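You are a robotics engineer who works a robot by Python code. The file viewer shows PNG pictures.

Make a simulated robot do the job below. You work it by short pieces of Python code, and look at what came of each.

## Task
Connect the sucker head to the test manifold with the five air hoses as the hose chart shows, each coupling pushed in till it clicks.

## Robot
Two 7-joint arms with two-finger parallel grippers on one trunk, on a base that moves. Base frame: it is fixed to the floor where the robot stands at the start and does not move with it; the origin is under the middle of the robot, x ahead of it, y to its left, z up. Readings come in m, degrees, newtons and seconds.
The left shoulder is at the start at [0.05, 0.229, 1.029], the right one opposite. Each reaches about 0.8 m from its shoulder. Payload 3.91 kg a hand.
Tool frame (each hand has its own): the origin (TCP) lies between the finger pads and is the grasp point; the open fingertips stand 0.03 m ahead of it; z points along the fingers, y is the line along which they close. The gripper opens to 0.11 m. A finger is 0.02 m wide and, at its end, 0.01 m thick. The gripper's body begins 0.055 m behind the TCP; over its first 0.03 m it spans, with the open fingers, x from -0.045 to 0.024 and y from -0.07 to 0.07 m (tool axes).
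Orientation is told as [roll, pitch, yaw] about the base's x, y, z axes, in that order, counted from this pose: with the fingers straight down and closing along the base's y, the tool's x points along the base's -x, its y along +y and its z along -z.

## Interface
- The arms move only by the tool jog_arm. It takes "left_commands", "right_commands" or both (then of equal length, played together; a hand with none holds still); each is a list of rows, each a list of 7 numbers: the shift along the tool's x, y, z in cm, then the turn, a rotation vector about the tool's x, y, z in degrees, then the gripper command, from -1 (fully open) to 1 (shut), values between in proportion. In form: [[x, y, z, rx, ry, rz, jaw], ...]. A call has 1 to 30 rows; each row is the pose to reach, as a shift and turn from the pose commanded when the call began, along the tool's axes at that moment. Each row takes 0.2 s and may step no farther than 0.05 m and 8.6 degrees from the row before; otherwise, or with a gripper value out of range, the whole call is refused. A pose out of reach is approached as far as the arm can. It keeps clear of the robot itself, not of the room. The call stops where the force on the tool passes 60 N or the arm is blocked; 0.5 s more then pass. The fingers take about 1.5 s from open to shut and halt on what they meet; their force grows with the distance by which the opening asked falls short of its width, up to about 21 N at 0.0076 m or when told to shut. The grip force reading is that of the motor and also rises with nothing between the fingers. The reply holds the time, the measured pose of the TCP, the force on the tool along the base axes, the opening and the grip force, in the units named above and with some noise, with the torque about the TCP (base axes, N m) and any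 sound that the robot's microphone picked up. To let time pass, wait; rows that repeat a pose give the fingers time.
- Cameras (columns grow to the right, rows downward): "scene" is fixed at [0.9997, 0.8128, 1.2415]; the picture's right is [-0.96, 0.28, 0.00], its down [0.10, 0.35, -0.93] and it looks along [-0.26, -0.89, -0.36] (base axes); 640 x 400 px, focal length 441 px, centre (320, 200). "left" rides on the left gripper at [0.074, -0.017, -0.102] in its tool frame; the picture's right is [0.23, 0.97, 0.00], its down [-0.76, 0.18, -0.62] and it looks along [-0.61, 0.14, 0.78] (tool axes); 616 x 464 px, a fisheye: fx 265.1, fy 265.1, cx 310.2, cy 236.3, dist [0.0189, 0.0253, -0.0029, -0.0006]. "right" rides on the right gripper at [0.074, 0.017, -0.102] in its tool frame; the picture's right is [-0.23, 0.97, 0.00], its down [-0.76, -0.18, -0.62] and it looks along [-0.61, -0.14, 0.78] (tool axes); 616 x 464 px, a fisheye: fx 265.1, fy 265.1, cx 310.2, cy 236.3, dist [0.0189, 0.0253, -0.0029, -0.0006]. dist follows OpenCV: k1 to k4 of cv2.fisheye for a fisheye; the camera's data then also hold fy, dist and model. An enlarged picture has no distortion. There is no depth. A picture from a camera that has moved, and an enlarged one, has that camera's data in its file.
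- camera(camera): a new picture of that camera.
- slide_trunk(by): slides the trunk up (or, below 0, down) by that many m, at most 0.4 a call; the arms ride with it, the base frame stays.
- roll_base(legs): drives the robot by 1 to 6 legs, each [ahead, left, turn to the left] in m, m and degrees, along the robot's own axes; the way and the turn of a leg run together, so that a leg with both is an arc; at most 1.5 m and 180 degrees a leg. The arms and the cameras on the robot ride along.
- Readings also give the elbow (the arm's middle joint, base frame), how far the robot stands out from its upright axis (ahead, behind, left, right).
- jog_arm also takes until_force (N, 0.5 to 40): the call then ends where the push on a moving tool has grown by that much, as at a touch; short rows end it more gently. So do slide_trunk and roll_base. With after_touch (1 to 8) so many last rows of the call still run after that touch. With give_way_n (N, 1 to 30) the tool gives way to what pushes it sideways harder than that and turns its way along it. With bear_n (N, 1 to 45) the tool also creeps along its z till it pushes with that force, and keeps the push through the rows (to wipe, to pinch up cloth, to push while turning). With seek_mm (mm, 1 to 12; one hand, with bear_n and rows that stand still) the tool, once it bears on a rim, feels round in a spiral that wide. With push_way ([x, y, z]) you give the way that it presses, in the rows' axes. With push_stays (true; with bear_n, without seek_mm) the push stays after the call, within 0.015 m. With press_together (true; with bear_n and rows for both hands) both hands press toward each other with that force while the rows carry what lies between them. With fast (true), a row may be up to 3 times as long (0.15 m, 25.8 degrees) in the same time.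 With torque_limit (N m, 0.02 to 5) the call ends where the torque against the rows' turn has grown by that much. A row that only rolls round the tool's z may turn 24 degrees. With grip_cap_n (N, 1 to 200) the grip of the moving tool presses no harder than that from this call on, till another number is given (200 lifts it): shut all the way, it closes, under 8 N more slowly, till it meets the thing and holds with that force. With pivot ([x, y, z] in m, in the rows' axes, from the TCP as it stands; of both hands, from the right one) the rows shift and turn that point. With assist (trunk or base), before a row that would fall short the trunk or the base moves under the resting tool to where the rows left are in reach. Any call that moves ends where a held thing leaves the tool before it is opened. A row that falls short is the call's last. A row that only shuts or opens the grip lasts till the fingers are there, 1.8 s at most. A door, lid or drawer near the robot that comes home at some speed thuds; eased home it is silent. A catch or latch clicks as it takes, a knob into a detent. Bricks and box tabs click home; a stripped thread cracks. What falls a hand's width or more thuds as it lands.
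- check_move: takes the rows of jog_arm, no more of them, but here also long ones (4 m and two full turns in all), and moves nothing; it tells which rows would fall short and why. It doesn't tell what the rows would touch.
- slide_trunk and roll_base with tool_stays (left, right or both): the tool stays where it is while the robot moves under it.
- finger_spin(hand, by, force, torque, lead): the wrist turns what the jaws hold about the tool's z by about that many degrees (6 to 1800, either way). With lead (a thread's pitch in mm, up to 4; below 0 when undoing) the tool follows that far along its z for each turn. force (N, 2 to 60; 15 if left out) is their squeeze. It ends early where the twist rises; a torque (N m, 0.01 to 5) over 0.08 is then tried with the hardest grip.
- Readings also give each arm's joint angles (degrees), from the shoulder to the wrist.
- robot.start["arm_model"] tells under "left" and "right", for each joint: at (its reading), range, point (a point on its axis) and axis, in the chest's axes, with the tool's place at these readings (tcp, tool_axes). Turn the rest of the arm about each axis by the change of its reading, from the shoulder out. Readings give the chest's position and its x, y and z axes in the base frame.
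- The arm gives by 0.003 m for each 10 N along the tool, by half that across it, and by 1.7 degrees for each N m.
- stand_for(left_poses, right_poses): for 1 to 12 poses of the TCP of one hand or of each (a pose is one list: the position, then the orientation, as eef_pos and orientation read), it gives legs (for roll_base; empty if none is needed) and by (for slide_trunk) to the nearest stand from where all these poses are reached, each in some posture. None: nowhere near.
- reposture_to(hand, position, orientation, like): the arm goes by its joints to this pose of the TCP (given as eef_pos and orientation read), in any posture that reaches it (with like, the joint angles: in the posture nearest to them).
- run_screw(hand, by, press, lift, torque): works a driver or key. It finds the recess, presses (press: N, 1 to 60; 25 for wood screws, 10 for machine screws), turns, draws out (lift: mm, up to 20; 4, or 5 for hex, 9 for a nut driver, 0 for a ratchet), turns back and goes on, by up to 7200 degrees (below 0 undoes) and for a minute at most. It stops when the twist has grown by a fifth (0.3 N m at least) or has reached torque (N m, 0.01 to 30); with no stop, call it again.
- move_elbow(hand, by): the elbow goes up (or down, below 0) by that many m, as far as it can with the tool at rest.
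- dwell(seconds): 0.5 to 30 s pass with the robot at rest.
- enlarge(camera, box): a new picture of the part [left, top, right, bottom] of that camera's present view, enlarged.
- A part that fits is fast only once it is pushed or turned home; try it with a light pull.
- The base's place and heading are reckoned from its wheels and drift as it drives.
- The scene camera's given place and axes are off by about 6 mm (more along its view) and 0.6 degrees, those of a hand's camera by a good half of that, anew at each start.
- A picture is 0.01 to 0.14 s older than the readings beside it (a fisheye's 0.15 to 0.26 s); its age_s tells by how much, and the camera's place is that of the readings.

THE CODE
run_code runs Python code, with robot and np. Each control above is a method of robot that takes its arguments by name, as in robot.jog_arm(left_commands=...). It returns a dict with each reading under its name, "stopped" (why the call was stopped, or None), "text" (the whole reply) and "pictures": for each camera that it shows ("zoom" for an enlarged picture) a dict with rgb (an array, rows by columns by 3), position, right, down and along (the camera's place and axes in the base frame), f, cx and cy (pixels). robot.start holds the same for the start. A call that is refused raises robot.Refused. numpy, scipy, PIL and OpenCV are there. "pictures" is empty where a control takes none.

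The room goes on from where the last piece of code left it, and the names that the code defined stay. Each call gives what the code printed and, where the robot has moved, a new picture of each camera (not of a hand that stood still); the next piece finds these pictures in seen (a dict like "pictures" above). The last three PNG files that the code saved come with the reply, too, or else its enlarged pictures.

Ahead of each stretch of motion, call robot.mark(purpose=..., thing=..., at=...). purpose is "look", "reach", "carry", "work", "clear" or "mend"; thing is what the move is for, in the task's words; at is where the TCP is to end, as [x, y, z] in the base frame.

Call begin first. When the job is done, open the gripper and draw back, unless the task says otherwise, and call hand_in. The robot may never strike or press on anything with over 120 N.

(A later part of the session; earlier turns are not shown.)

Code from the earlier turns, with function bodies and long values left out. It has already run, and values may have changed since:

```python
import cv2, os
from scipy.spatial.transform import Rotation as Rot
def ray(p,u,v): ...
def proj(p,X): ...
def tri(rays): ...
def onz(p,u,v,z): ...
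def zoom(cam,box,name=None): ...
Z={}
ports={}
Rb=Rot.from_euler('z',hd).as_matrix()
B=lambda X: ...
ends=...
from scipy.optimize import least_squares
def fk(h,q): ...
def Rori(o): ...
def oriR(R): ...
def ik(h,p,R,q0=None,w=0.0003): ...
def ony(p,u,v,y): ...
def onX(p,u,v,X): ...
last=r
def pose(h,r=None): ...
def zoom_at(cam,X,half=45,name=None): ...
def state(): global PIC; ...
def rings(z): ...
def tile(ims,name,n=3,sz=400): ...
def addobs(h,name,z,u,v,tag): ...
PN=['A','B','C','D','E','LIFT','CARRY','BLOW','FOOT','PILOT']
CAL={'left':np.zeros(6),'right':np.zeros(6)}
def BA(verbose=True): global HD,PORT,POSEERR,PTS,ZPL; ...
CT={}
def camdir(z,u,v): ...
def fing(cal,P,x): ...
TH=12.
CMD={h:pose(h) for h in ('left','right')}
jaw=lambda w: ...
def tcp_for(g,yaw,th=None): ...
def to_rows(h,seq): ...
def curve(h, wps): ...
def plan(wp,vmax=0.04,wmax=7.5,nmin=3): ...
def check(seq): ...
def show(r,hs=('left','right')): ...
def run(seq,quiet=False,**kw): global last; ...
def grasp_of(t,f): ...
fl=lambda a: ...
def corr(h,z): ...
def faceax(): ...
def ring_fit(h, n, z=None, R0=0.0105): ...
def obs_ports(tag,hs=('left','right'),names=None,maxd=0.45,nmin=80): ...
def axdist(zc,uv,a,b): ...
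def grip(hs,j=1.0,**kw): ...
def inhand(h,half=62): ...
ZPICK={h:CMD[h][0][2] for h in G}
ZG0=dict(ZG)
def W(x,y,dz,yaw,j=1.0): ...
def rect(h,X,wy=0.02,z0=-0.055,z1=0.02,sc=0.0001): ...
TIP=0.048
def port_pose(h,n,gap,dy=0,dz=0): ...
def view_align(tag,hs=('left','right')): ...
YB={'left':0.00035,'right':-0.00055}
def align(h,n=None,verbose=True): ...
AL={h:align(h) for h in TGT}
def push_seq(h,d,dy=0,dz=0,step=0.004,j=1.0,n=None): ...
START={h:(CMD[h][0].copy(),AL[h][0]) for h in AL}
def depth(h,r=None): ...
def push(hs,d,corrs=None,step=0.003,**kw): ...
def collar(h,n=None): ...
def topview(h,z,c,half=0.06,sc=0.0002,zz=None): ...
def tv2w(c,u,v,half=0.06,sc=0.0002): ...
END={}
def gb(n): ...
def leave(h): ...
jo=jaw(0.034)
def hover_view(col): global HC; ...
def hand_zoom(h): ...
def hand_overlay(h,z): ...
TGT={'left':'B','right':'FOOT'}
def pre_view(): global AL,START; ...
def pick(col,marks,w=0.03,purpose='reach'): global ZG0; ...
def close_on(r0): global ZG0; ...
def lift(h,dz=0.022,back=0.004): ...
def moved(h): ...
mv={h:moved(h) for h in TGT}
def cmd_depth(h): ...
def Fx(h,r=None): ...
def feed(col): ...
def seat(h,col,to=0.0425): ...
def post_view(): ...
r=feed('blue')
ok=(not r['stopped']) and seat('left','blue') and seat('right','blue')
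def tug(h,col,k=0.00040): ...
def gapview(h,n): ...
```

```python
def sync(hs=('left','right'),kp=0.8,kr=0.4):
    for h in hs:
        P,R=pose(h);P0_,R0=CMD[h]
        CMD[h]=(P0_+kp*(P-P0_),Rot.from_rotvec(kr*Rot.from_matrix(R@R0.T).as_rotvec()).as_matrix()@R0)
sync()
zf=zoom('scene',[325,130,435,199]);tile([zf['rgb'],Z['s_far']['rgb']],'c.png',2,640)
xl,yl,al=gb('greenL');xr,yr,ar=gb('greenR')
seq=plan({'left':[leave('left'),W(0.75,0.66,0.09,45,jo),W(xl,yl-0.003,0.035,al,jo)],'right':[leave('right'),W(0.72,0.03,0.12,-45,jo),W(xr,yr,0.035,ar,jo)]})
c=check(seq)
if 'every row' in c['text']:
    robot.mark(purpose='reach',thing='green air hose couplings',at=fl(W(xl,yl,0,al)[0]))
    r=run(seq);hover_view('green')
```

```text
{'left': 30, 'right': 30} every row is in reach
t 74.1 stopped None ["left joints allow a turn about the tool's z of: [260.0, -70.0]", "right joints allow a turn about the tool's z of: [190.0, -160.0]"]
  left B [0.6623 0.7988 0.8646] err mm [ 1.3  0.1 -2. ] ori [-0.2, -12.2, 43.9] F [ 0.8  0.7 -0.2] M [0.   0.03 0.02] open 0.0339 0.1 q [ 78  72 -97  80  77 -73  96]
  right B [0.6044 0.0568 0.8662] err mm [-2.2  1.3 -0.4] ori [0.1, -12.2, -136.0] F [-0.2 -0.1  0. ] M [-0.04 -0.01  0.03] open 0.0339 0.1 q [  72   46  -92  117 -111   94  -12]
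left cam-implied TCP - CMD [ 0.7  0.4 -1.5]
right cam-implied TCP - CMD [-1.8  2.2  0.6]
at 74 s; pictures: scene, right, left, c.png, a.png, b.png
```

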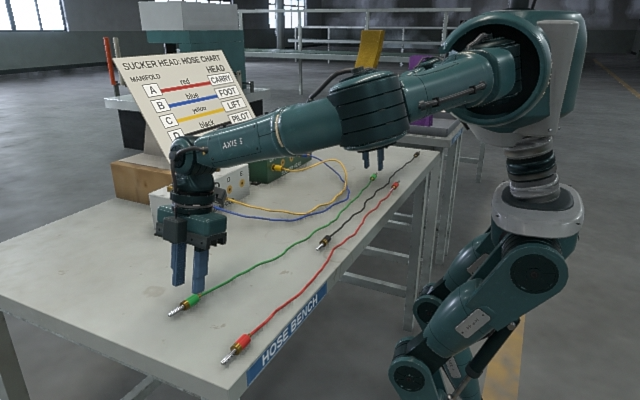

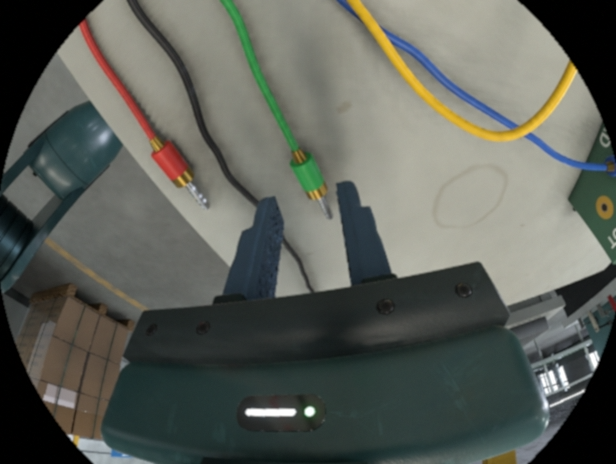

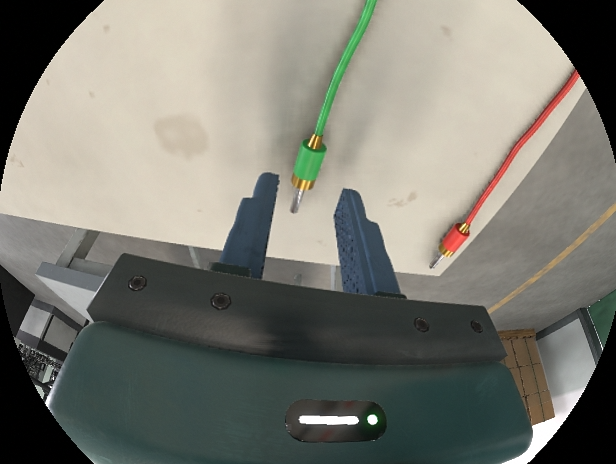

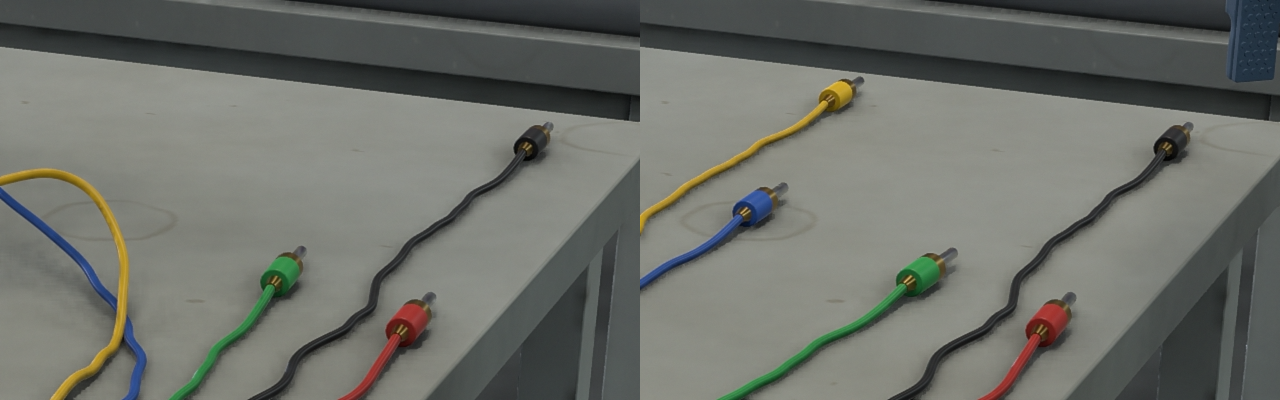

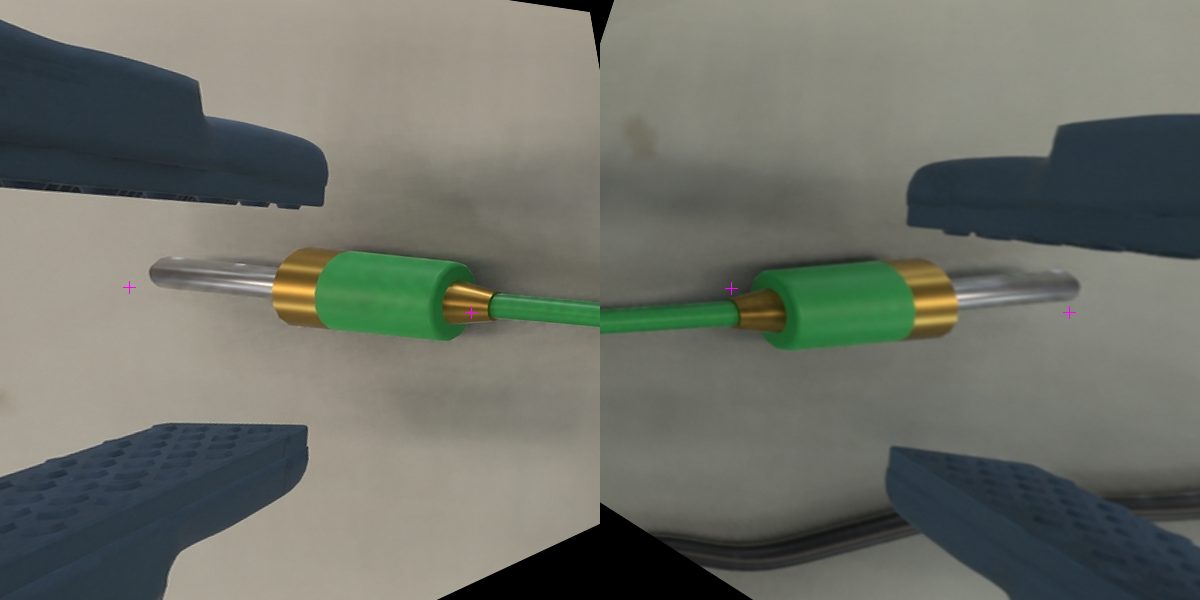

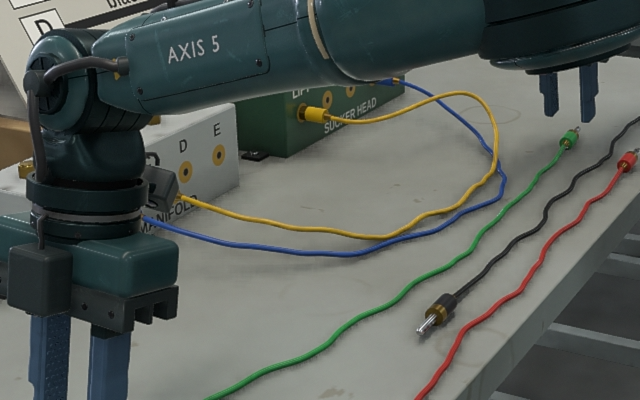

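```python
so=[(Z['s_man'],uv,PORT[n]) for n,uv in zip('ABCDE',[(255,275),(326,239),(391,206),(452,175),(507,147)])]
so+=[(Z['s_head'],uv,PORT[n]) for n,uv in zip(PN[5:],[(268,278),(319,253),(365,229),(409,207),(451,186)])]
for n in ('yellowL','yellowR','blackL','blueR','greenR'): so.append((Z[ends[n][0]],ends[n][2],PTS[n+'_f']))
for n in ('redR','blackR'): so.append((Z[ends[n][0]],ends[n][2],END[n][1]))
so.append((Z['s_near'],ends['greenL'][2],tv2w(HC['left'],494,306)))
def rs(x):
    CAL['scene']=x;return np.concatenate([np.cross(X-ray(corr('scene',z),*uv)[0],ray(corr('scene',z),*uv)[1]) for z,uv,X in so])
s=least_squares(rs,np.zeros(6),x_scale=1e-3);CAL['scene']=s.x;print(s.x,np.abs(s.fun).max())
def mask(im,col):
    hsv=cv2.cvtColor(im,cv2.COLOR_RGB2HSV);H,Sa,V=[hsv[...,i].astype(int) for i in range(3)]
    lo,hi={'yellow':(18,32),'blue':(102,122),'green':(55,75)}[col]
    return ((H>=lo)&(H<=hi)&(Sa>120)&(V>60)).astype(np.uint8)
def carve(col,views,lo,hi,st=0.003):
    g=np.stack(np.meshgrid(*[np.arange(a,b,st) for a,b in zip(lo,hi)],indexing='ij'),-1).reshape(-1,3)
    for h,z in views:
        m=mask(z['rgb'],col);uv=proj(corr(h,z),g@Rb.T).astype(int)
        ok=(uv>=0).all(1)&(uv[:,0]<m.shape[1])&(uv[:,1]<m.shape[0]);g=g[ok];uv=uv[ok];g=g[m[uv[:,1],uv[:,0]]>0]
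    out=[]
    for p in g:
        if all(np.linalg.norm(p-q)>0.018 for q in out): out.append(p)
    return np.array(out)
zs=zoom('scene',[240,130,400,230])
print(carve('yellow',[('scene',zs),('right',PIC['right'])],(0.6,-0.05,0.8),(0.84,0.25,0.92)))
r=pick('green',{'left':((152,271),(494,306)),'right':((478,286),(135,315))})
```

```text
[ 0.0027  0.0063  0.0001 -0.0066 -0.0045 -0.0056] 0.0022241888174319574
[[0.603 0.064 0.809]
 [0.654 0.145 0.824]
 [0.657 0.142 0.8  ]
 [0.663 0.124 0.803]
 [0.663 0.124 0.821]
 [0.669 0.109 0.812]
 [0.675 0.097 0.8  ]
 [0.675 0.097 0.824]
 [0.687 0.082 0.824]
 [0.693 0.082 0.842]
 [0.708 0.076 0.851]
 [0.717 0.091 0.86 ]
 [0.729 0.109 0.863]
 [0.735 0.088 0.854]
 [0.744 0.115 0.854]
 [0.834 0.031 0.845]]
greenL 0.6636 0.8025 84.2 len 0.0688
greenR 0.6039 0.048 -85.2 len 0.0688
t 75.5 stopped None ["left joints allow a turn about the tool's z of: [260.0, -70.0]", "right joints allow a turn about the tool's z of: [210.0, -160.0]"]
  left B [0.6621 0.7962 0.833 ] err mm [-0.9 -0.8  1.4] ori [-0.1, -12.1, 42.3] F [ 0.2 -0.1  0.1] M [-0.02  0.02 -0.04] open 0.0295 0.1 q [ 75  70 -98  78  76 -68  95]
  right B [0.6047 0.0528 0.8321] err mm [ 1.3 -0.7  0.5] ori [0.1, -12.2, -127.3] F [-0.8  0.4  0.3] M [-0.01  0.    0.01] open 0.031 0.1 q [  69   46  -96  116 -117   90  -20]
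t 76.2 stopped None ["left joints allow a turn about the tool's z of: [260.0, -70.0]", "right joints allow a turn about the tool's z of: [210.0, -160.0]"]
  left B [0.6621 0.796  0.8331] err mm [-0.9 -1.   1.5] ori [-0.1, -12.0, 42.3] F [-0.1 -0.5  0.4] M [-0.03  0.01  0.  ] open 0.0146 20.6 q [ 75  70 -98  78  76 -68  95]
  right B [0.6048 0.0528 0.8321] err mm [ 1.4 -0.8  0.5] ori [0.2, -12.3, -126.9] F [0.  0.3 0.5] M [ 0.02 -0.01  0.01] open 0.0151 21.3 q [  69   46  -96  116 -117   89  -20]
left z [0.833  0.8331 0.8341] 0.8316
right z [0.8321 0.8321 0.8326] 0.8316
at 76 s; pictures: scene, right, left, a.png
```

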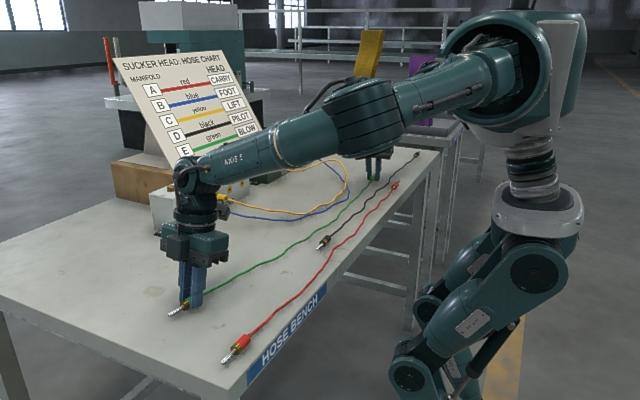

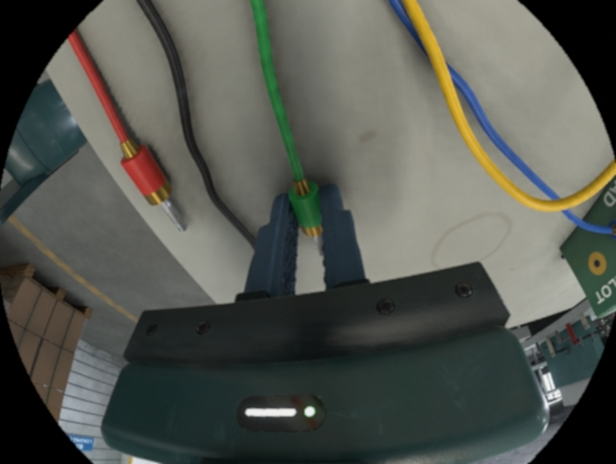

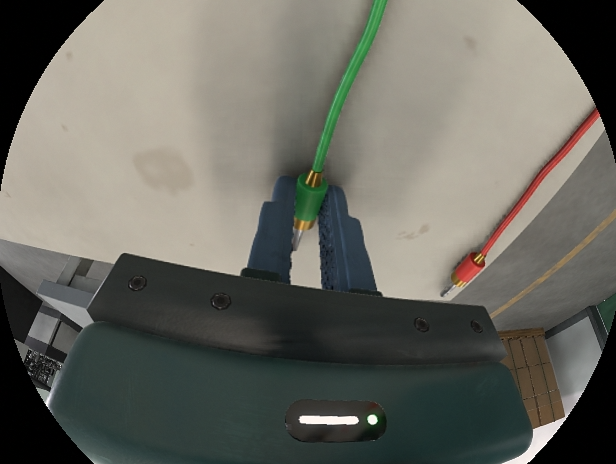

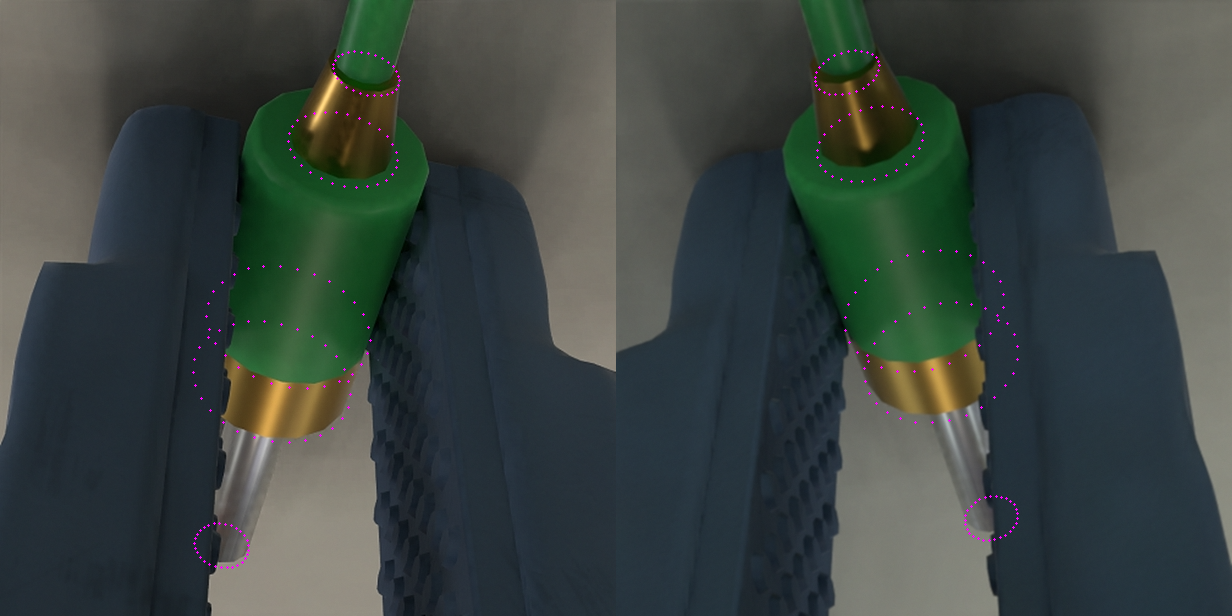

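```python
TGT={'left':'E','right':'BLOW'}
def carry(col,wl,wr,vmax=0.038):
    robot.mark(purpose='carry',thing=f"{col} air hose couplings to manifold {TGT['left']} and head {TGT['right']}",at=fl(port_pose('left',TGT['left'],0.006)[0]))
    wp={'left':wl+[(*port_pose('left',TGT['left'],0.006),1.0)],'right':wr+[(*port_pose('right',TGT['right'],0.006),1.0)]}
    c=check(plan({h:[lift(h)]+wp[h] for h in TGT},vmax=vmax))
    if 'every row' not in c['text']: return
    r=run(plan({h:[lift(h)] for h in TGT},vmax=0.008))
    state();mv={h:moved(h) for h in TGT}
    if r['stopped'] or any(m[0]>=6 for m in mv.values()):
        tile([hand_overlay(h,mv[h][1]) for h in TGT],'c.png',2,616);return r
    sync(kp=0.5,kr=0.2)
    r=run(plan(wp,vmax=vmax));pre_view();[moved(h) for h in TGT];return r
r=carry('green',[W(0.675,0.77,0.08,70),W(0.72,0.62,0.13,15),W(0.765,0.41,0.12,0),W(0.792,0.357,0.052,0)],
 [W(0.615,0.056,0.08,-78),W(0.68,0.065,0.125,-42),W(0.765,0.08,0.115,-5),W(0.797,0.085,0.052,0)],vmax=0.044)
```

```text
{'left': 32, 'right': 32} every row is in reach
t 77.7 stopped None ["left joints allow a turn about the tool's z of: [260.0, -70.0]", "right joints allow a turn about the tool's z of: [200.0, -160.0]"]
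  left B [0.6611 0.7923 0.8548] err mm [-1.5 -0.7 -0.2] ori [-0.1, -12.1, 42.3] F [-0.1  0.3 -0.4] M [0.02 0.05 0.  ] open 0.0146 21.1 q [ 76  72 -96  80  76 -71  96]
  right B [0.6032 0.0578 0.8528] err mm [ 0.1  0.3 -1.3] ori [0.1, -12.3, -127.0] F [ 0.2 -0.6  0.1] M [0.04 0.02 0.01] open 0.0151 20.8 q [  71   46  -94  118 -114   92  -20]
left in-hand shift px 0 1 0.98
right in-hand shift px 0 1 0.97
t 84.0 stopped None ["left joints allow a turn about the tool's z of: [220.0, -120.0]", "right joints allow a turn about the tool's z of: [330.0, -40.0]"]
  left B [0.8054 0.3541 0.8733] err mm [-0.1 -1.2  0.6] ori [-0.2, -12.1, -41.8] F [0.2 0.1 0. ] M [-0.02  0.01 -0.01] open 0.0146 21.0 q [ 80  19 -95  70  74 -71  53]
  right B [0.8091 0.0827 0.8711] err mm [ 2.  -2.2 -0.7] ori [0.2, -12.1, -42.1] F [ 0.3 -0.2  0.3] M [ 0.    0.03 -0.01] open 0.0151 21.2 q [  78   32  -92   77 -107   72 -130]
t 84.6 stopped None ["left joints allow a turn about the tool's z of: [220.0, -120.0]", "right joints allow a turn about the tool's z of: [330.0, -40.0]"]
  left B [0.8131 0.3541 0.8708] err mm [ 0.6 -1.1  0.8] ori [-0.2, -12.1, -42.1] F [ 0.5 -0.5 -0.7] M [-0.   -0.01 -0.01] open 0.0146 20.5 q [ 80  18 -95  68  75 -71  51]
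  right B [0.8129 0.0844 0.8676] err mm [ 1.1 -0.4 -1.5] ori [0.2, -12.1, -42.1] F [-0.1  0.1 -0.5] M [ 0.02 -0.04 -0.03] open 0.0151 21.2 q [  78   32  -92   75 -107   71 -131]
left E port-tip mm [ 8.28 -0.9  -0.97] rings {'E': 48, 'LIFT': 80} vis TCP-CMD [-2.4  0.8  1.1] ori [ -0.51 -12.   -41.91]
right BLOW port-tip mm [ 5.99  1.33 -0.38] rings {'LIFT': 87, 'CARRY': 120, 'PILOT': 120} vis TCP-CMD [ 0.1 -0.6  0.4] ori [  0.16 -12.1  -42.25]
left in-hand shift px -2 0 0.91
right in-hand shift px 1 0 0.89
at 85 s; pictures: scene, right, left, a.png, b.png
```

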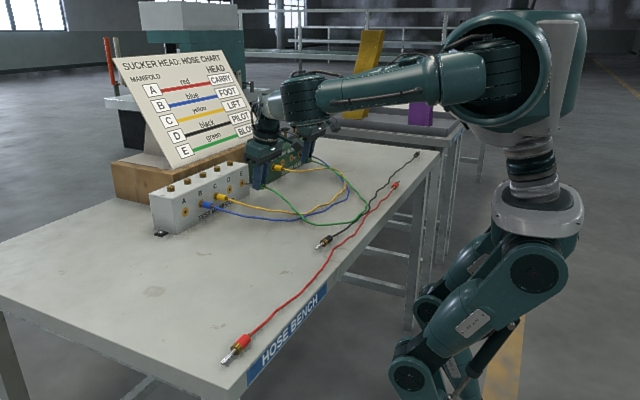

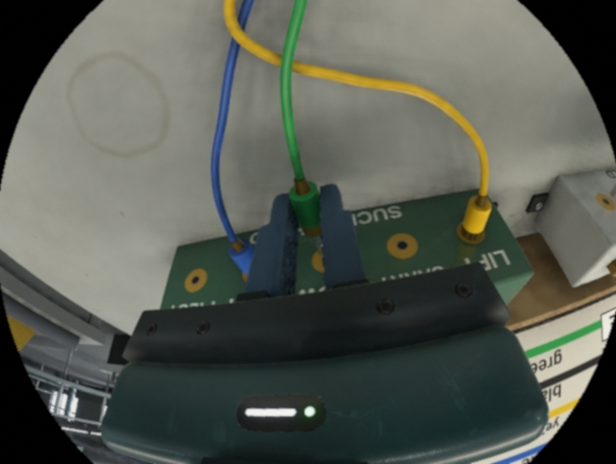

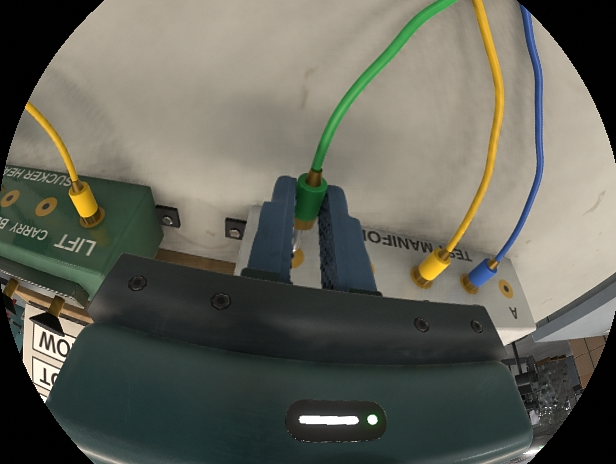

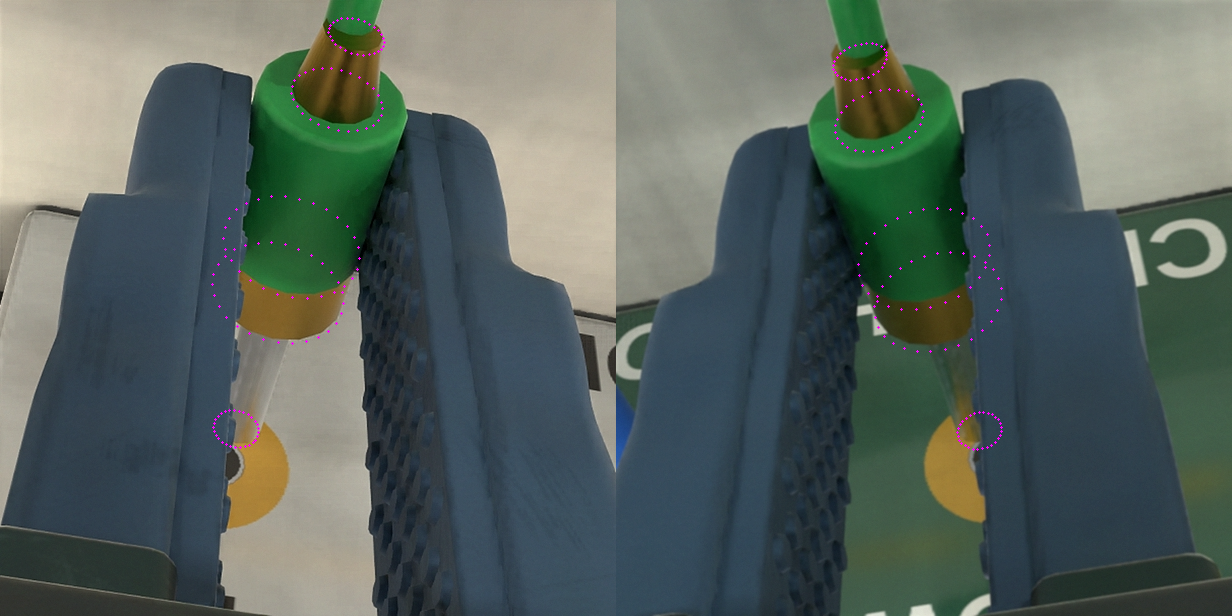

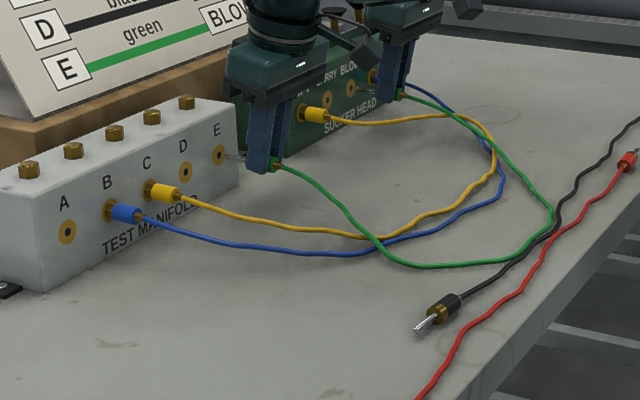

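```python
USED={'C','LIFT','B','FOOT'}
def align(h,n=None,verbose=True):
    n=n or TGT[h];nx,ey=faceax();pc=corr(h,PIC[h]);o=pc['position']
    fs={}
    for m in PN:
        if np.linalg.norm(PORT[m]-o)<0.31:
            f=ring_fit(h,m,R0=0.011)
            if f is not None and abs(f['rad']-0.011)<0.0005 and np.linalg.norm(f['X']-PORT[m])<0.005 and (m not in USED or np.linalg.norm(PORT[m]-o)<0.2): fs[m]=f
    def res(x):
        r=[]
        for m,f in fs.items():
            d=f['X']-o;L=np.linalg.norm(d);d=d/L;d=d+np.cross(x[3:],d)
            v=PORT[m]-(o+x[:3]);w=(1 if f['n']>=100 else 0.4)*min(1,0.18/L)
            r+=[np.cross(v,d)/0.0001*w,[(np.linalg.norm(v)-L*0.011/f['rad'])/0.0007*w**2]]
        return np.concatenate(r+[x[:3]/0.0012,x[3:]/np.radians(0.15)])
    s=least_squares(res,np.zeros(6),x_scale=1e-3);x=s.x
    C=np.array([PIC[h]['right'],PIC[h]['down'],PIC[h]['along']]).T
    R=Rot.from_rotvec(x[3:]).as_matrix()@C@CT[h][1].T
    P=PIC[h]['position']+x[:3]-R@CT[h][0]
    a=R@np.array([-np.cos(np.radians(TH)),0,np.sin(np.radians(TH))])
    tip=P+R[:,2]*(ZPICK[h]-ZPL)/np.cos(np.radians(TH))+a*TIP+R[:,1]*YB[h]
    e=PORT[n]-tip;out=np.array([e@nx,e@ey,e[2]])
    if verbose: print(h,n,'port-tip mm',(out*1000).round(2),'rings',{m:f['n'] for m,f in fs.items()},'cost',round(s.cost*2,1),'vis TCP-CMD',(B(P-CMD[h][0])*1000).round(1),'ori',oriR(R).round(2))
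    return out
AL={h:align(h) for h in TGT};START={h:(CMD[h][0].copy(),AL[h][0]) for h in AL}
z=zoom_at('scene',ports['E'],32,'a.png')
```

```text
left E port-tip mm [ 8.22 -1.3  -0.88] rings {'E': 48, 'CARRY': 120} cost 20.1 vis TCP-CMD [-2.3  1.2  1. ] ori [ -0.54 -11.99 -41.93]
right BLOW port-tip mm [ 5.89  1.38 -0.31] rings {'CARRY': 120, 'PILOT': 120} cost 10.9 vis TCP-CMD [ 0.2 -0.7  0.4] ori [  0.13 -12.1  -42.28]
at 85 s; pictures: a.png
```

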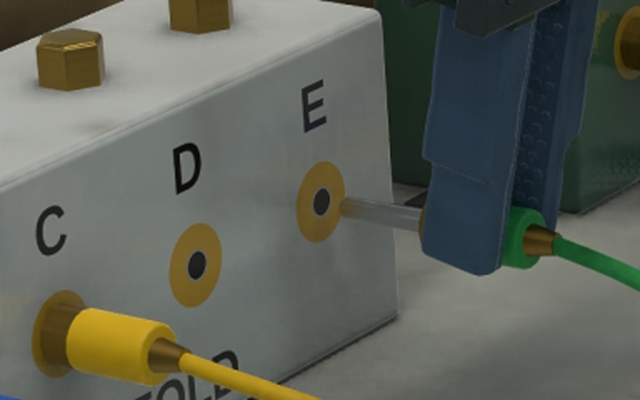

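```python
AL['left']=np.array([0.0066,-0.0010,-0.0003]);START={h:(CMD[h][0].copy(),AL[h][0]) for h in AL}
def seat(h,col,to=0.0422):
    robot.mark(purpose='work',thing=f"push {col} coupling into port {TGT[h]} till it clicks",at=fl(port_pose(h,TGT[h],-0.032)[0]))
    r=push([h],{h:to-cmd_depth(h)},step=0.004,until_force=32)
    if 'snap' not in r['text'] or r['stopped']: return False
    return tug(h,col)
r=feed('green')
ok=(not r['stopped']) and seat('left','green') and seat('right','green')
print(ok)
def post_view():
    state();tile([gapview(h,TGT[h]) for h in TGT],'a.png',2,616);zoom('scene',[200,130,440,280],'b.png')
post_view()
```

```text
t 86.2 stopped None ["left joints allow a turn about the tool's z of: [220.0, -130.0]", "right joints allow a turn about the tool's z of: [330.0, -40.0]"]
  left B [0.8299 0.3532 0.8707] err mm [-1.2 -1.   1. ] ori [-0.2, -11.7, -42.0] F [-2.9  1.9 -1.5] M [0.05 0.21 0.07] open 0.0146 21.2 q [ 80  15 -94  60  76 -71  47]
  right B [0.8298 0.0839 0.8693] err mm [ 0.1 -2.2  0.5] ori [0.2, -12.0, -42.0] F [-1.   1.3  0.5] M [0.05 0.02 0.05] open 0.0151 21.3 q [  78   29  -91   69 -106   71 -135]
depth mm {'left': np.float64(10.8), 'right': np.float64(12.1)}
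t 88.3 stopped None ["left joints allow a turn about the tool's z of: [210.0, -130.0]", 'heard: snap']
  left B [0.8514 0.3538 0.8699] err mm [-9.9 -0.3  0.2] ori [0.1, -10.2, -42.1] F [-24.6   3.5   1.8] M [0.08 0.6  0.05] open 0.0152 21.1 q [ 79   9 -92  47  78 -72  38]
depth mm {'left': np.float64(32.3)}
t 89.2 stopped None ["left joints allow a turn about the tool's z of: [210.0, -130.0]"]
  left B [0.8521 0.3538 0.8703] err mm [ 1.7 -0.3  0.6] ori [0.1, -11.9, -42.1] F [ 3.   0.  -3.3] M [0.03 0.1  0.01] open 0.0147 21.5 q [ 80  11 -94  51  78 -70  42]
depth mm {'left': np.float64(33.1)}
t 90.3 stopped None ["left joints allow a turn about the tool's z of: [210.0, -130.0]"]
  left B [0.8501 0.3531 0.8702] err mm [-0.3 -1.   0.5] ori [0.0, -12.0, -42.1] F [-0.1  0.6  0.1] M [-0.02 -0.01  0.03] open 0.0339 0.0 q [ 80  11 -94  52  78 -70  42]
t 92.2 stopped None ["right joints allow a turn about the tool's z of: [320.0, -30.0]", 'heard: snap']
  right B [0.8509 0.0836 0.8684] err mm [-9.  -2.4 -0.4] ori [0.0, -10.7, -42.1] F [-23.3  -1.9   3.2] M [-0.06  0.41 -0.04] open 0.0153 21.4 q [  78   24  -90   59 -104   72 -141]
depth mm {'right': np.float64(33.2)}
t 93.2 stopped None ["right joints allow a turn about the tool's z of: [320.0, -30.0]"]
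  right B [0.8504 0.0834 0.8679] err mm [ 0.8 -2.7 -0.9] ori [0.1, -11.8, -42.1] F [ 1.2  1.1 -2.6] M [0.04 0.17 0.02] open 0.0152 20.8 q [  78   25  -91   62 -105   71 -139]
depth mm {'right': np.float64(32.7)}
t 93.7 stopped None ["right joints allow a turn about the tool's z of: [320.0, -30.0]"]
  right B [0.8506 0.0846 0.8687] err mm [ 1.  -1.5 -0.1] ori [0.1, -11.8, -42.1] F [ 0.6 -0.   0.6] M [-0.05  0.02 -0.01] open 0.0342 0.0 q [  78   25  -91   62 -105   71 -139]
True
at 94 s; pictures: scene, right, left, a.png, b.png
```

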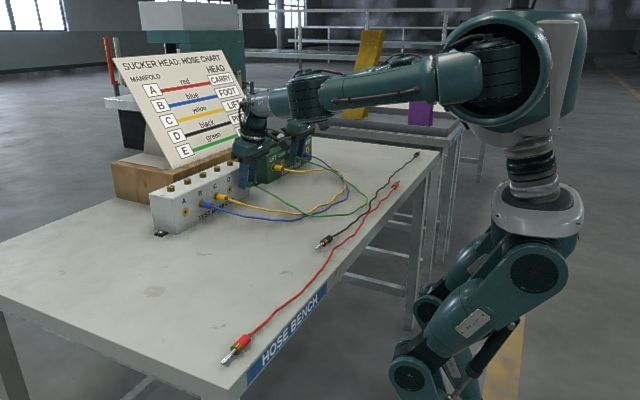

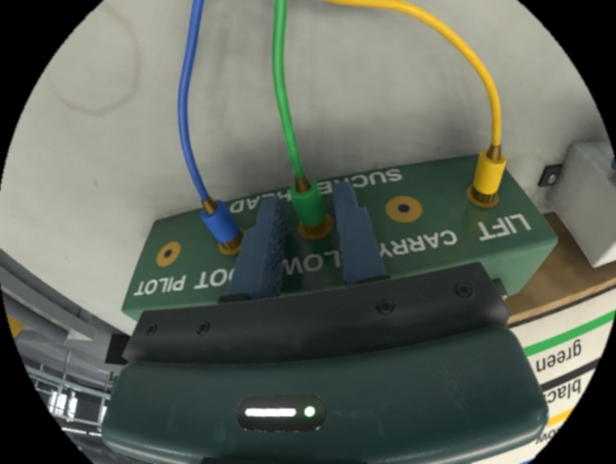

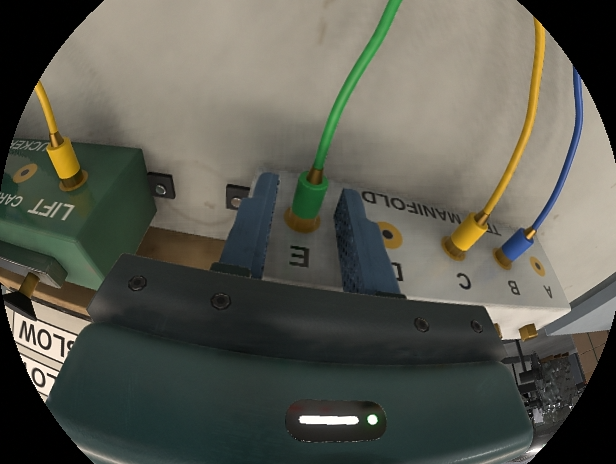

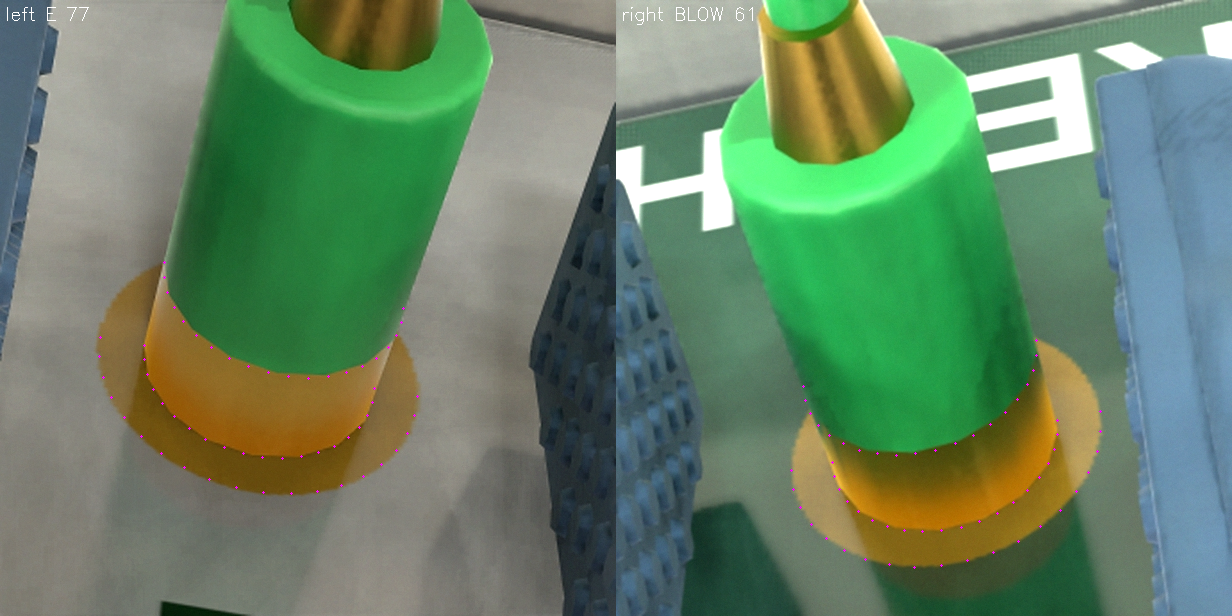

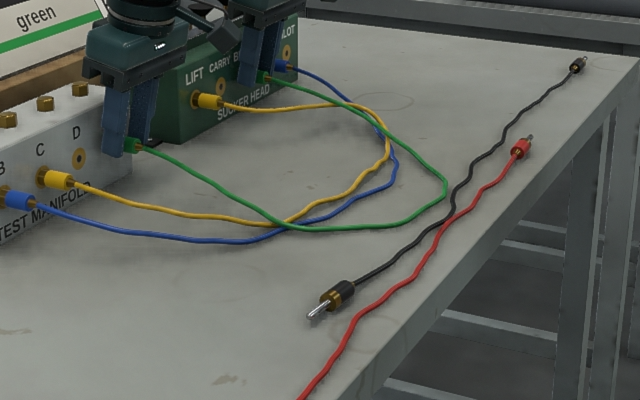

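```python
USED|={'E','BLOW'}
zc=corr('scene',zoom('scene',[200,130,440,280]))
END['blackL']=(onz(zc,308,316,ZPL),onz(zc,355,283,ZPL));print(gb('blackL'),gb('blackR'),B(onz(zc,571,72,ZPL)),B(END['blackR'][1]))
sync(kp=0.6,kr=0.3)
xl,yl,al=gb('blackL');xr,yr,ar=gb('blackR')
seq=plan({'left':[leave('left'),W(0.70,0.43,0.10,45,jo),W(xl,yl,0.035,al,jaw(0.03))],'right':[leave('right'),W(0.72,-0.08,0.10,-45,jo),W(xr,yr,0.035,ar,jaw(0.03))]},vmax=0.044,wmax=8)
c=check(seq)
c2=check(plan({'left':[leave('left'),W(0.70,0.43,0.10,45,jo),W(xl,yl,0.035,al,jo),W(xl,yl,0,al,jo)],'right':[leave('right'),W(0.72,-0.08,0.10,-45,jo),W(xr,yr,0.035,ar,jo),W(xr,yr,0,ar,jo)]}))
if 'every row' in c['text'] and 'every row' in c2['text']:
    robot.mark(purpose='reach',thing='black air hose couplings',at=fl(W(xl,yl,0,al)[0]))
    r=run(seq);hover_view('black')
```

```text
(np.float64(0.5537700971892726), np.float64(0.4932958785393996), np.float64(82.51971740697627)) (np.float64(0.5520589444580606), np.float64(-0.2621000601986125), np.float64(-89.83197766783356)) [ 0.5528 -0.2327  0.8065] [ 0.552  -0.242   0.8065]
{'left': 27, 'right': 27} every row is in reach
{'left': 30, 'right': 30} every row is in reach
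t 99.4 stopped None ["left joints allow a turn about the tool's z of: [340.0, -20.0]", "right joints allow a turn about the tool's z of: [240.0, -100.0]"]
  left B [0.5515 0.488  0.8661] err mm [-1.5  0.1 -0.5] ori [-0.4, -11.8, 40.7] F [ 0.1 -0.1 -0.5] M [ 0.04  0.01 -0.02] open 0.0307 0.0 q [ 75  55 -99 128  64 -90 158]
  right B [ 0.5514 -0.2578  0.8653] err mm [-0.7 -1.2 -1.3] ori [0.3, -11.9, -131.8] F [-0.9 -0.1 -0.6] M [ 0.02  0.03 -0.03] open 0.0311 0.1 q [  69   95  -94  111 -110   71  -67]
left cam-implied TCP - CMD [-2.3  1.2 -0.6]
right cam-implied TCP - CMD [-0.5 -0.3 -0.6]
at 99 s; pictures: scene, right, left, a.png, b.png
```

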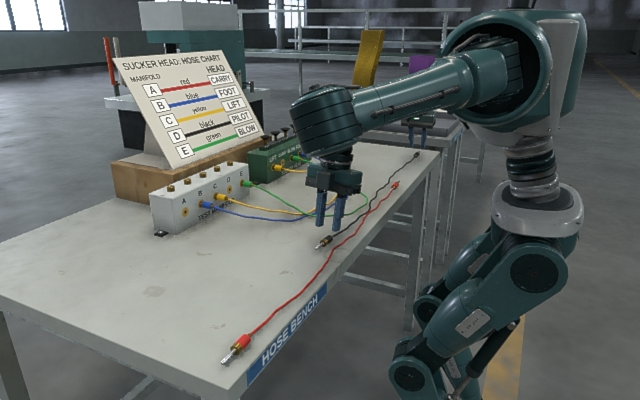

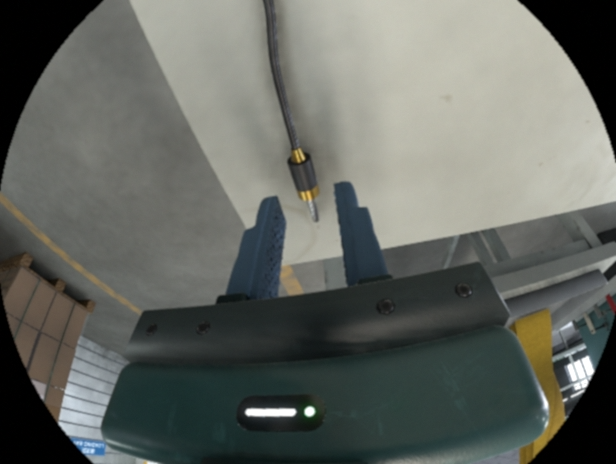

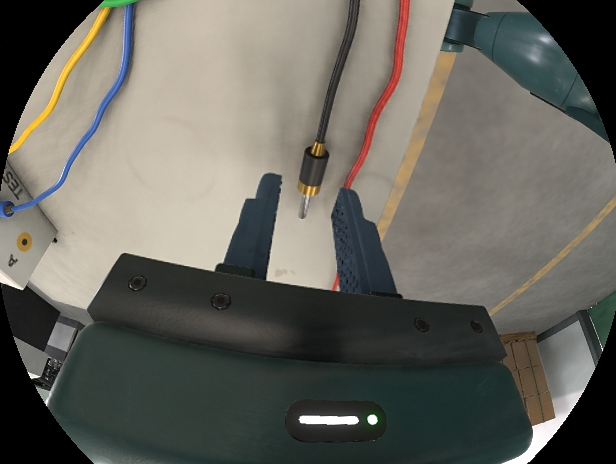

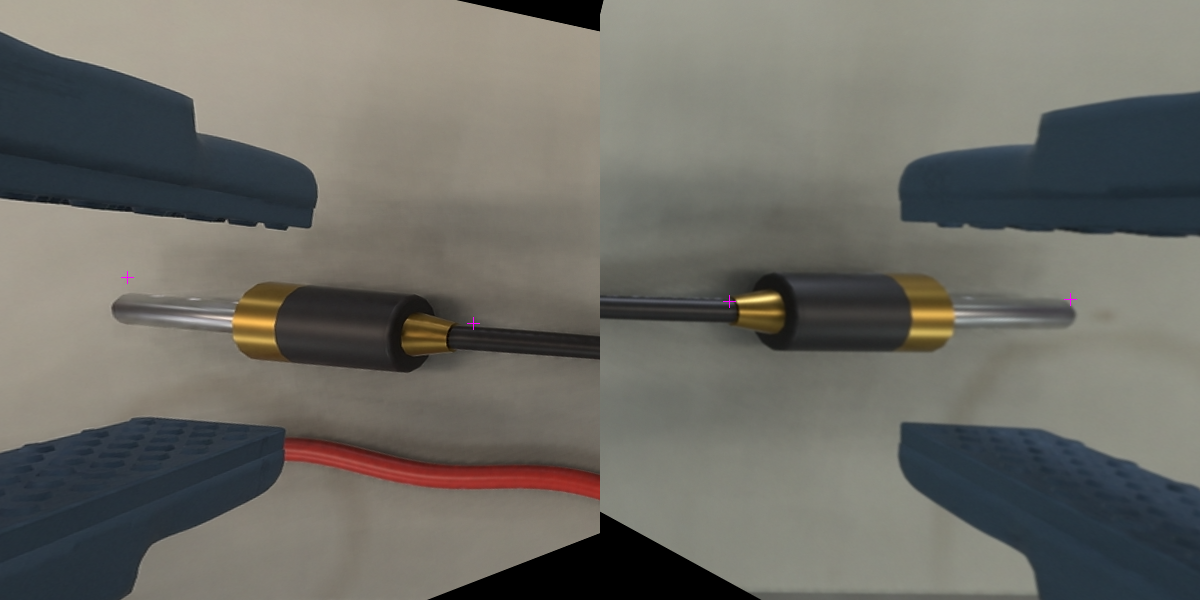

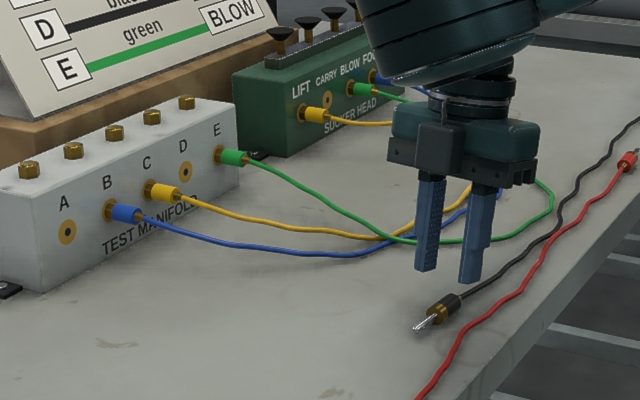

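```python
ZA=0.8053
sync(kp=0.0,kr=0.5)
r=pick('black',{'left':((113,308),(453,337)),'right':((474,315),(134,310))},w=0.025)
```

```text
blackL 0.5503 0.4961 85.1 len 0.0682
blackR 0.5497 -0.2633 -90.8 len 0.068
t 100.7 stopped None ["left joints allow a turn about the tool's z of: [340.0, -10.0]", "right joints allow a turn about the tool's z of: [230.0, -100.0]"]
  left B [0.5497 0.49   0.8334] err mm [-0.2 -0.6  2.1] ori [0.6, -11.9, 43.1] F [-0.2  1.   7.6] M [ 0.05  0.22 -0.03] open 0.0251 0.9 q [  70   54 -101  125   61  -87  159]
  right B [ 0.5473 -0.2576  0.8308] err mm [-2.5  0.2 -0.5] ori [-0.1, -12.1, -132.5] F [-0.4 -0.9  1.8] M [ 0.01 -0.    0.  ] open 0.0248 0.0 q [  66   92  -96  109 -112   66  -63]
at 101 s; pictures: scene, right, left
```

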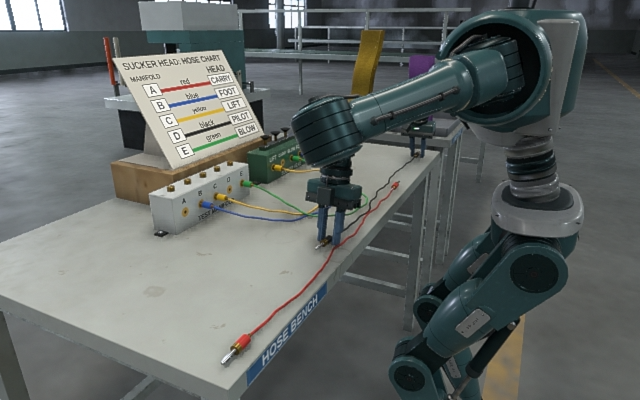

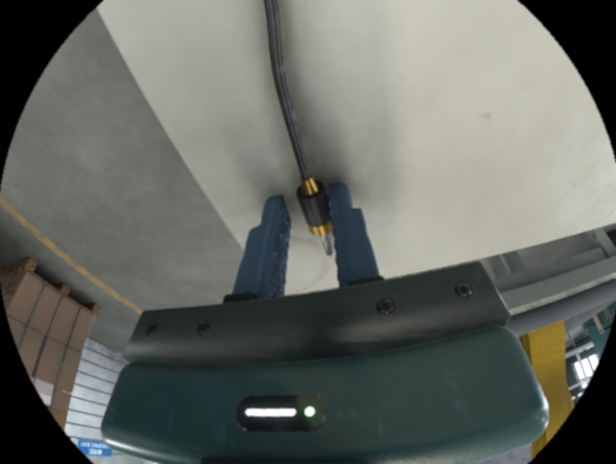

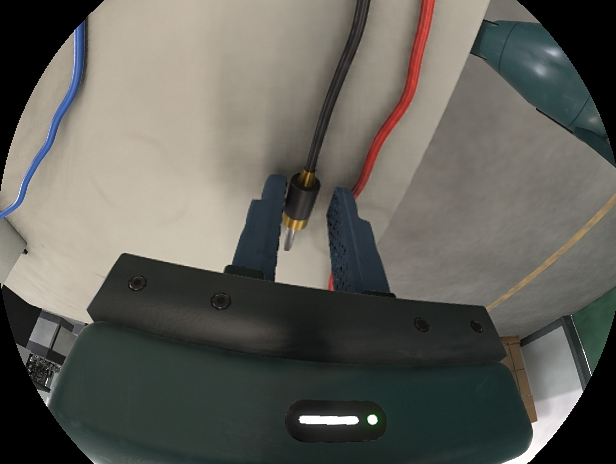

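```python
state()
ims=[]
for h in ('left','right'):
    ZPICK[h]=pose(h)[0][2]
    z=zoom(h,[255,145,385,275]);ims.append(hand_overlay(h,z))
tile(ims,'a.png',2,616)
z=zoom('scene',[305,222,361,257],'b.png')
```

```text
at 101 s; pictures: a.png, b.png
```

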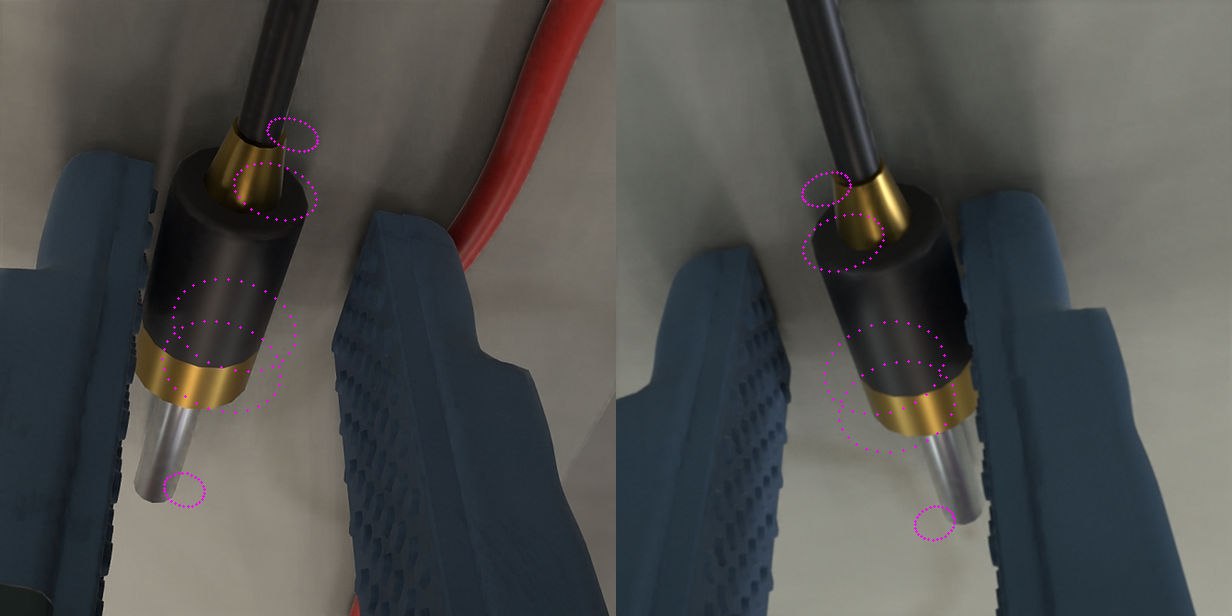

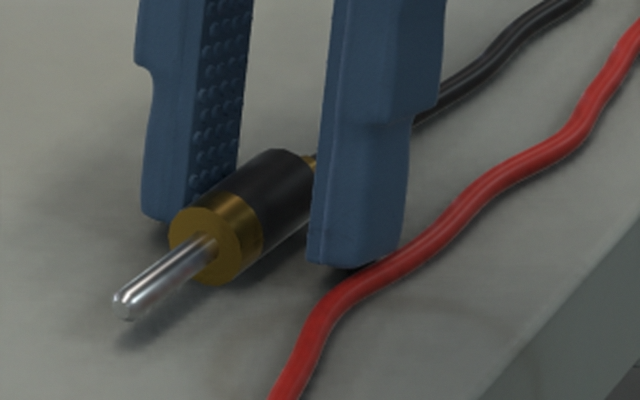

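```python
robot.mark(purpose='reach',thing='black air hose couplings',at=fl(CMD['left'][0]+Rb@[0.0038,0,0]))
Pl,Rl=CMD['left'];Pr,Rr_=CMD['right'];j=jaw(0.025)
r=run({'left':[(Pl+Rb@[0.001,0,0.003],Rl,j),(Pl+Rb@[0.0038,-0.0005,0.003],Rl,j),(Pl+Rb@[0.0038,-0.0007,0.0003],Rl,j)],
       'right':[(Pr+Rb@[0.001,0.0005,0.001],Rr_,j),(Pr+Rb@[0.0032,0.0013,0.001],Rr_,j),(Pr+Rb@[0.0032,0.0013,0.0005],Rr_,j)]})
if all(r[h+'_ft_force'][2]<3.5 for h in TGT): r=close_on(r)
z=zoom('scene',[305,222,361,257],'b.png')
```

```text
t 101.8 stopped None ["left joints allow a turn about the tool's z of: [340.0, -10.0]", "right joints allow a turn about the tool's z of: [230.0, -100.0]"]
  left B [0.5549 0.4895 0.831 ] err mm [ 1.2 -0.4 -0.6] ori [0.5, -11.9, 43.1] F [ 0.4  0.1 -0.1] M [-0.01 -0.03  0.02] open 0.0252 0.1 q [  70   54 -100  124   61  -87  159]
  right B [ 0.5529 -0.2558  0.8333] err mm [-0.1  0.7  1.5] ori [-0.1, -12.1, -132.5] F [ 0.7 -0.  -0.8] M [0.01 0.03 0.03] open 0.0251 0.0 q [  66   92  -96  108 -112   66  -63]
t 102.6 stopped None ["left joints allow a turn about the tool's z of: [340.0, -10.0]", "right joints allow a turn about the tool's z of: [230.0, -100.0]"]
  left B [0.5548 0.4894 0.831 ] err mm [ 1.2 -0.5 -0.6] ori [0.5, -11.9, 43.1] F [-0.3 -0.1  0.2] M [-0.03  0.02 -0.01] open 0.0148 21.0 q [  70   54 -100  124   61  -87  159]
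  right B [ 0.5528 -0.2557  0.8332] err mm [-0.2  0.8  1.4] ori [-0.1, -12.1, -132.5] F [ 0.5 -0.5 -0.4] M [ 0.01  0.03 -0.02] open 0.015 21.2 q [  66   92  -96  108 -112   66  -63]
left z [0.831 0.831 0.832] 0.8316
right z [0.8333 0.8332 0.8323] 0.8318
at 103 s; pictures: scene, right, left, a.png, b.png
```

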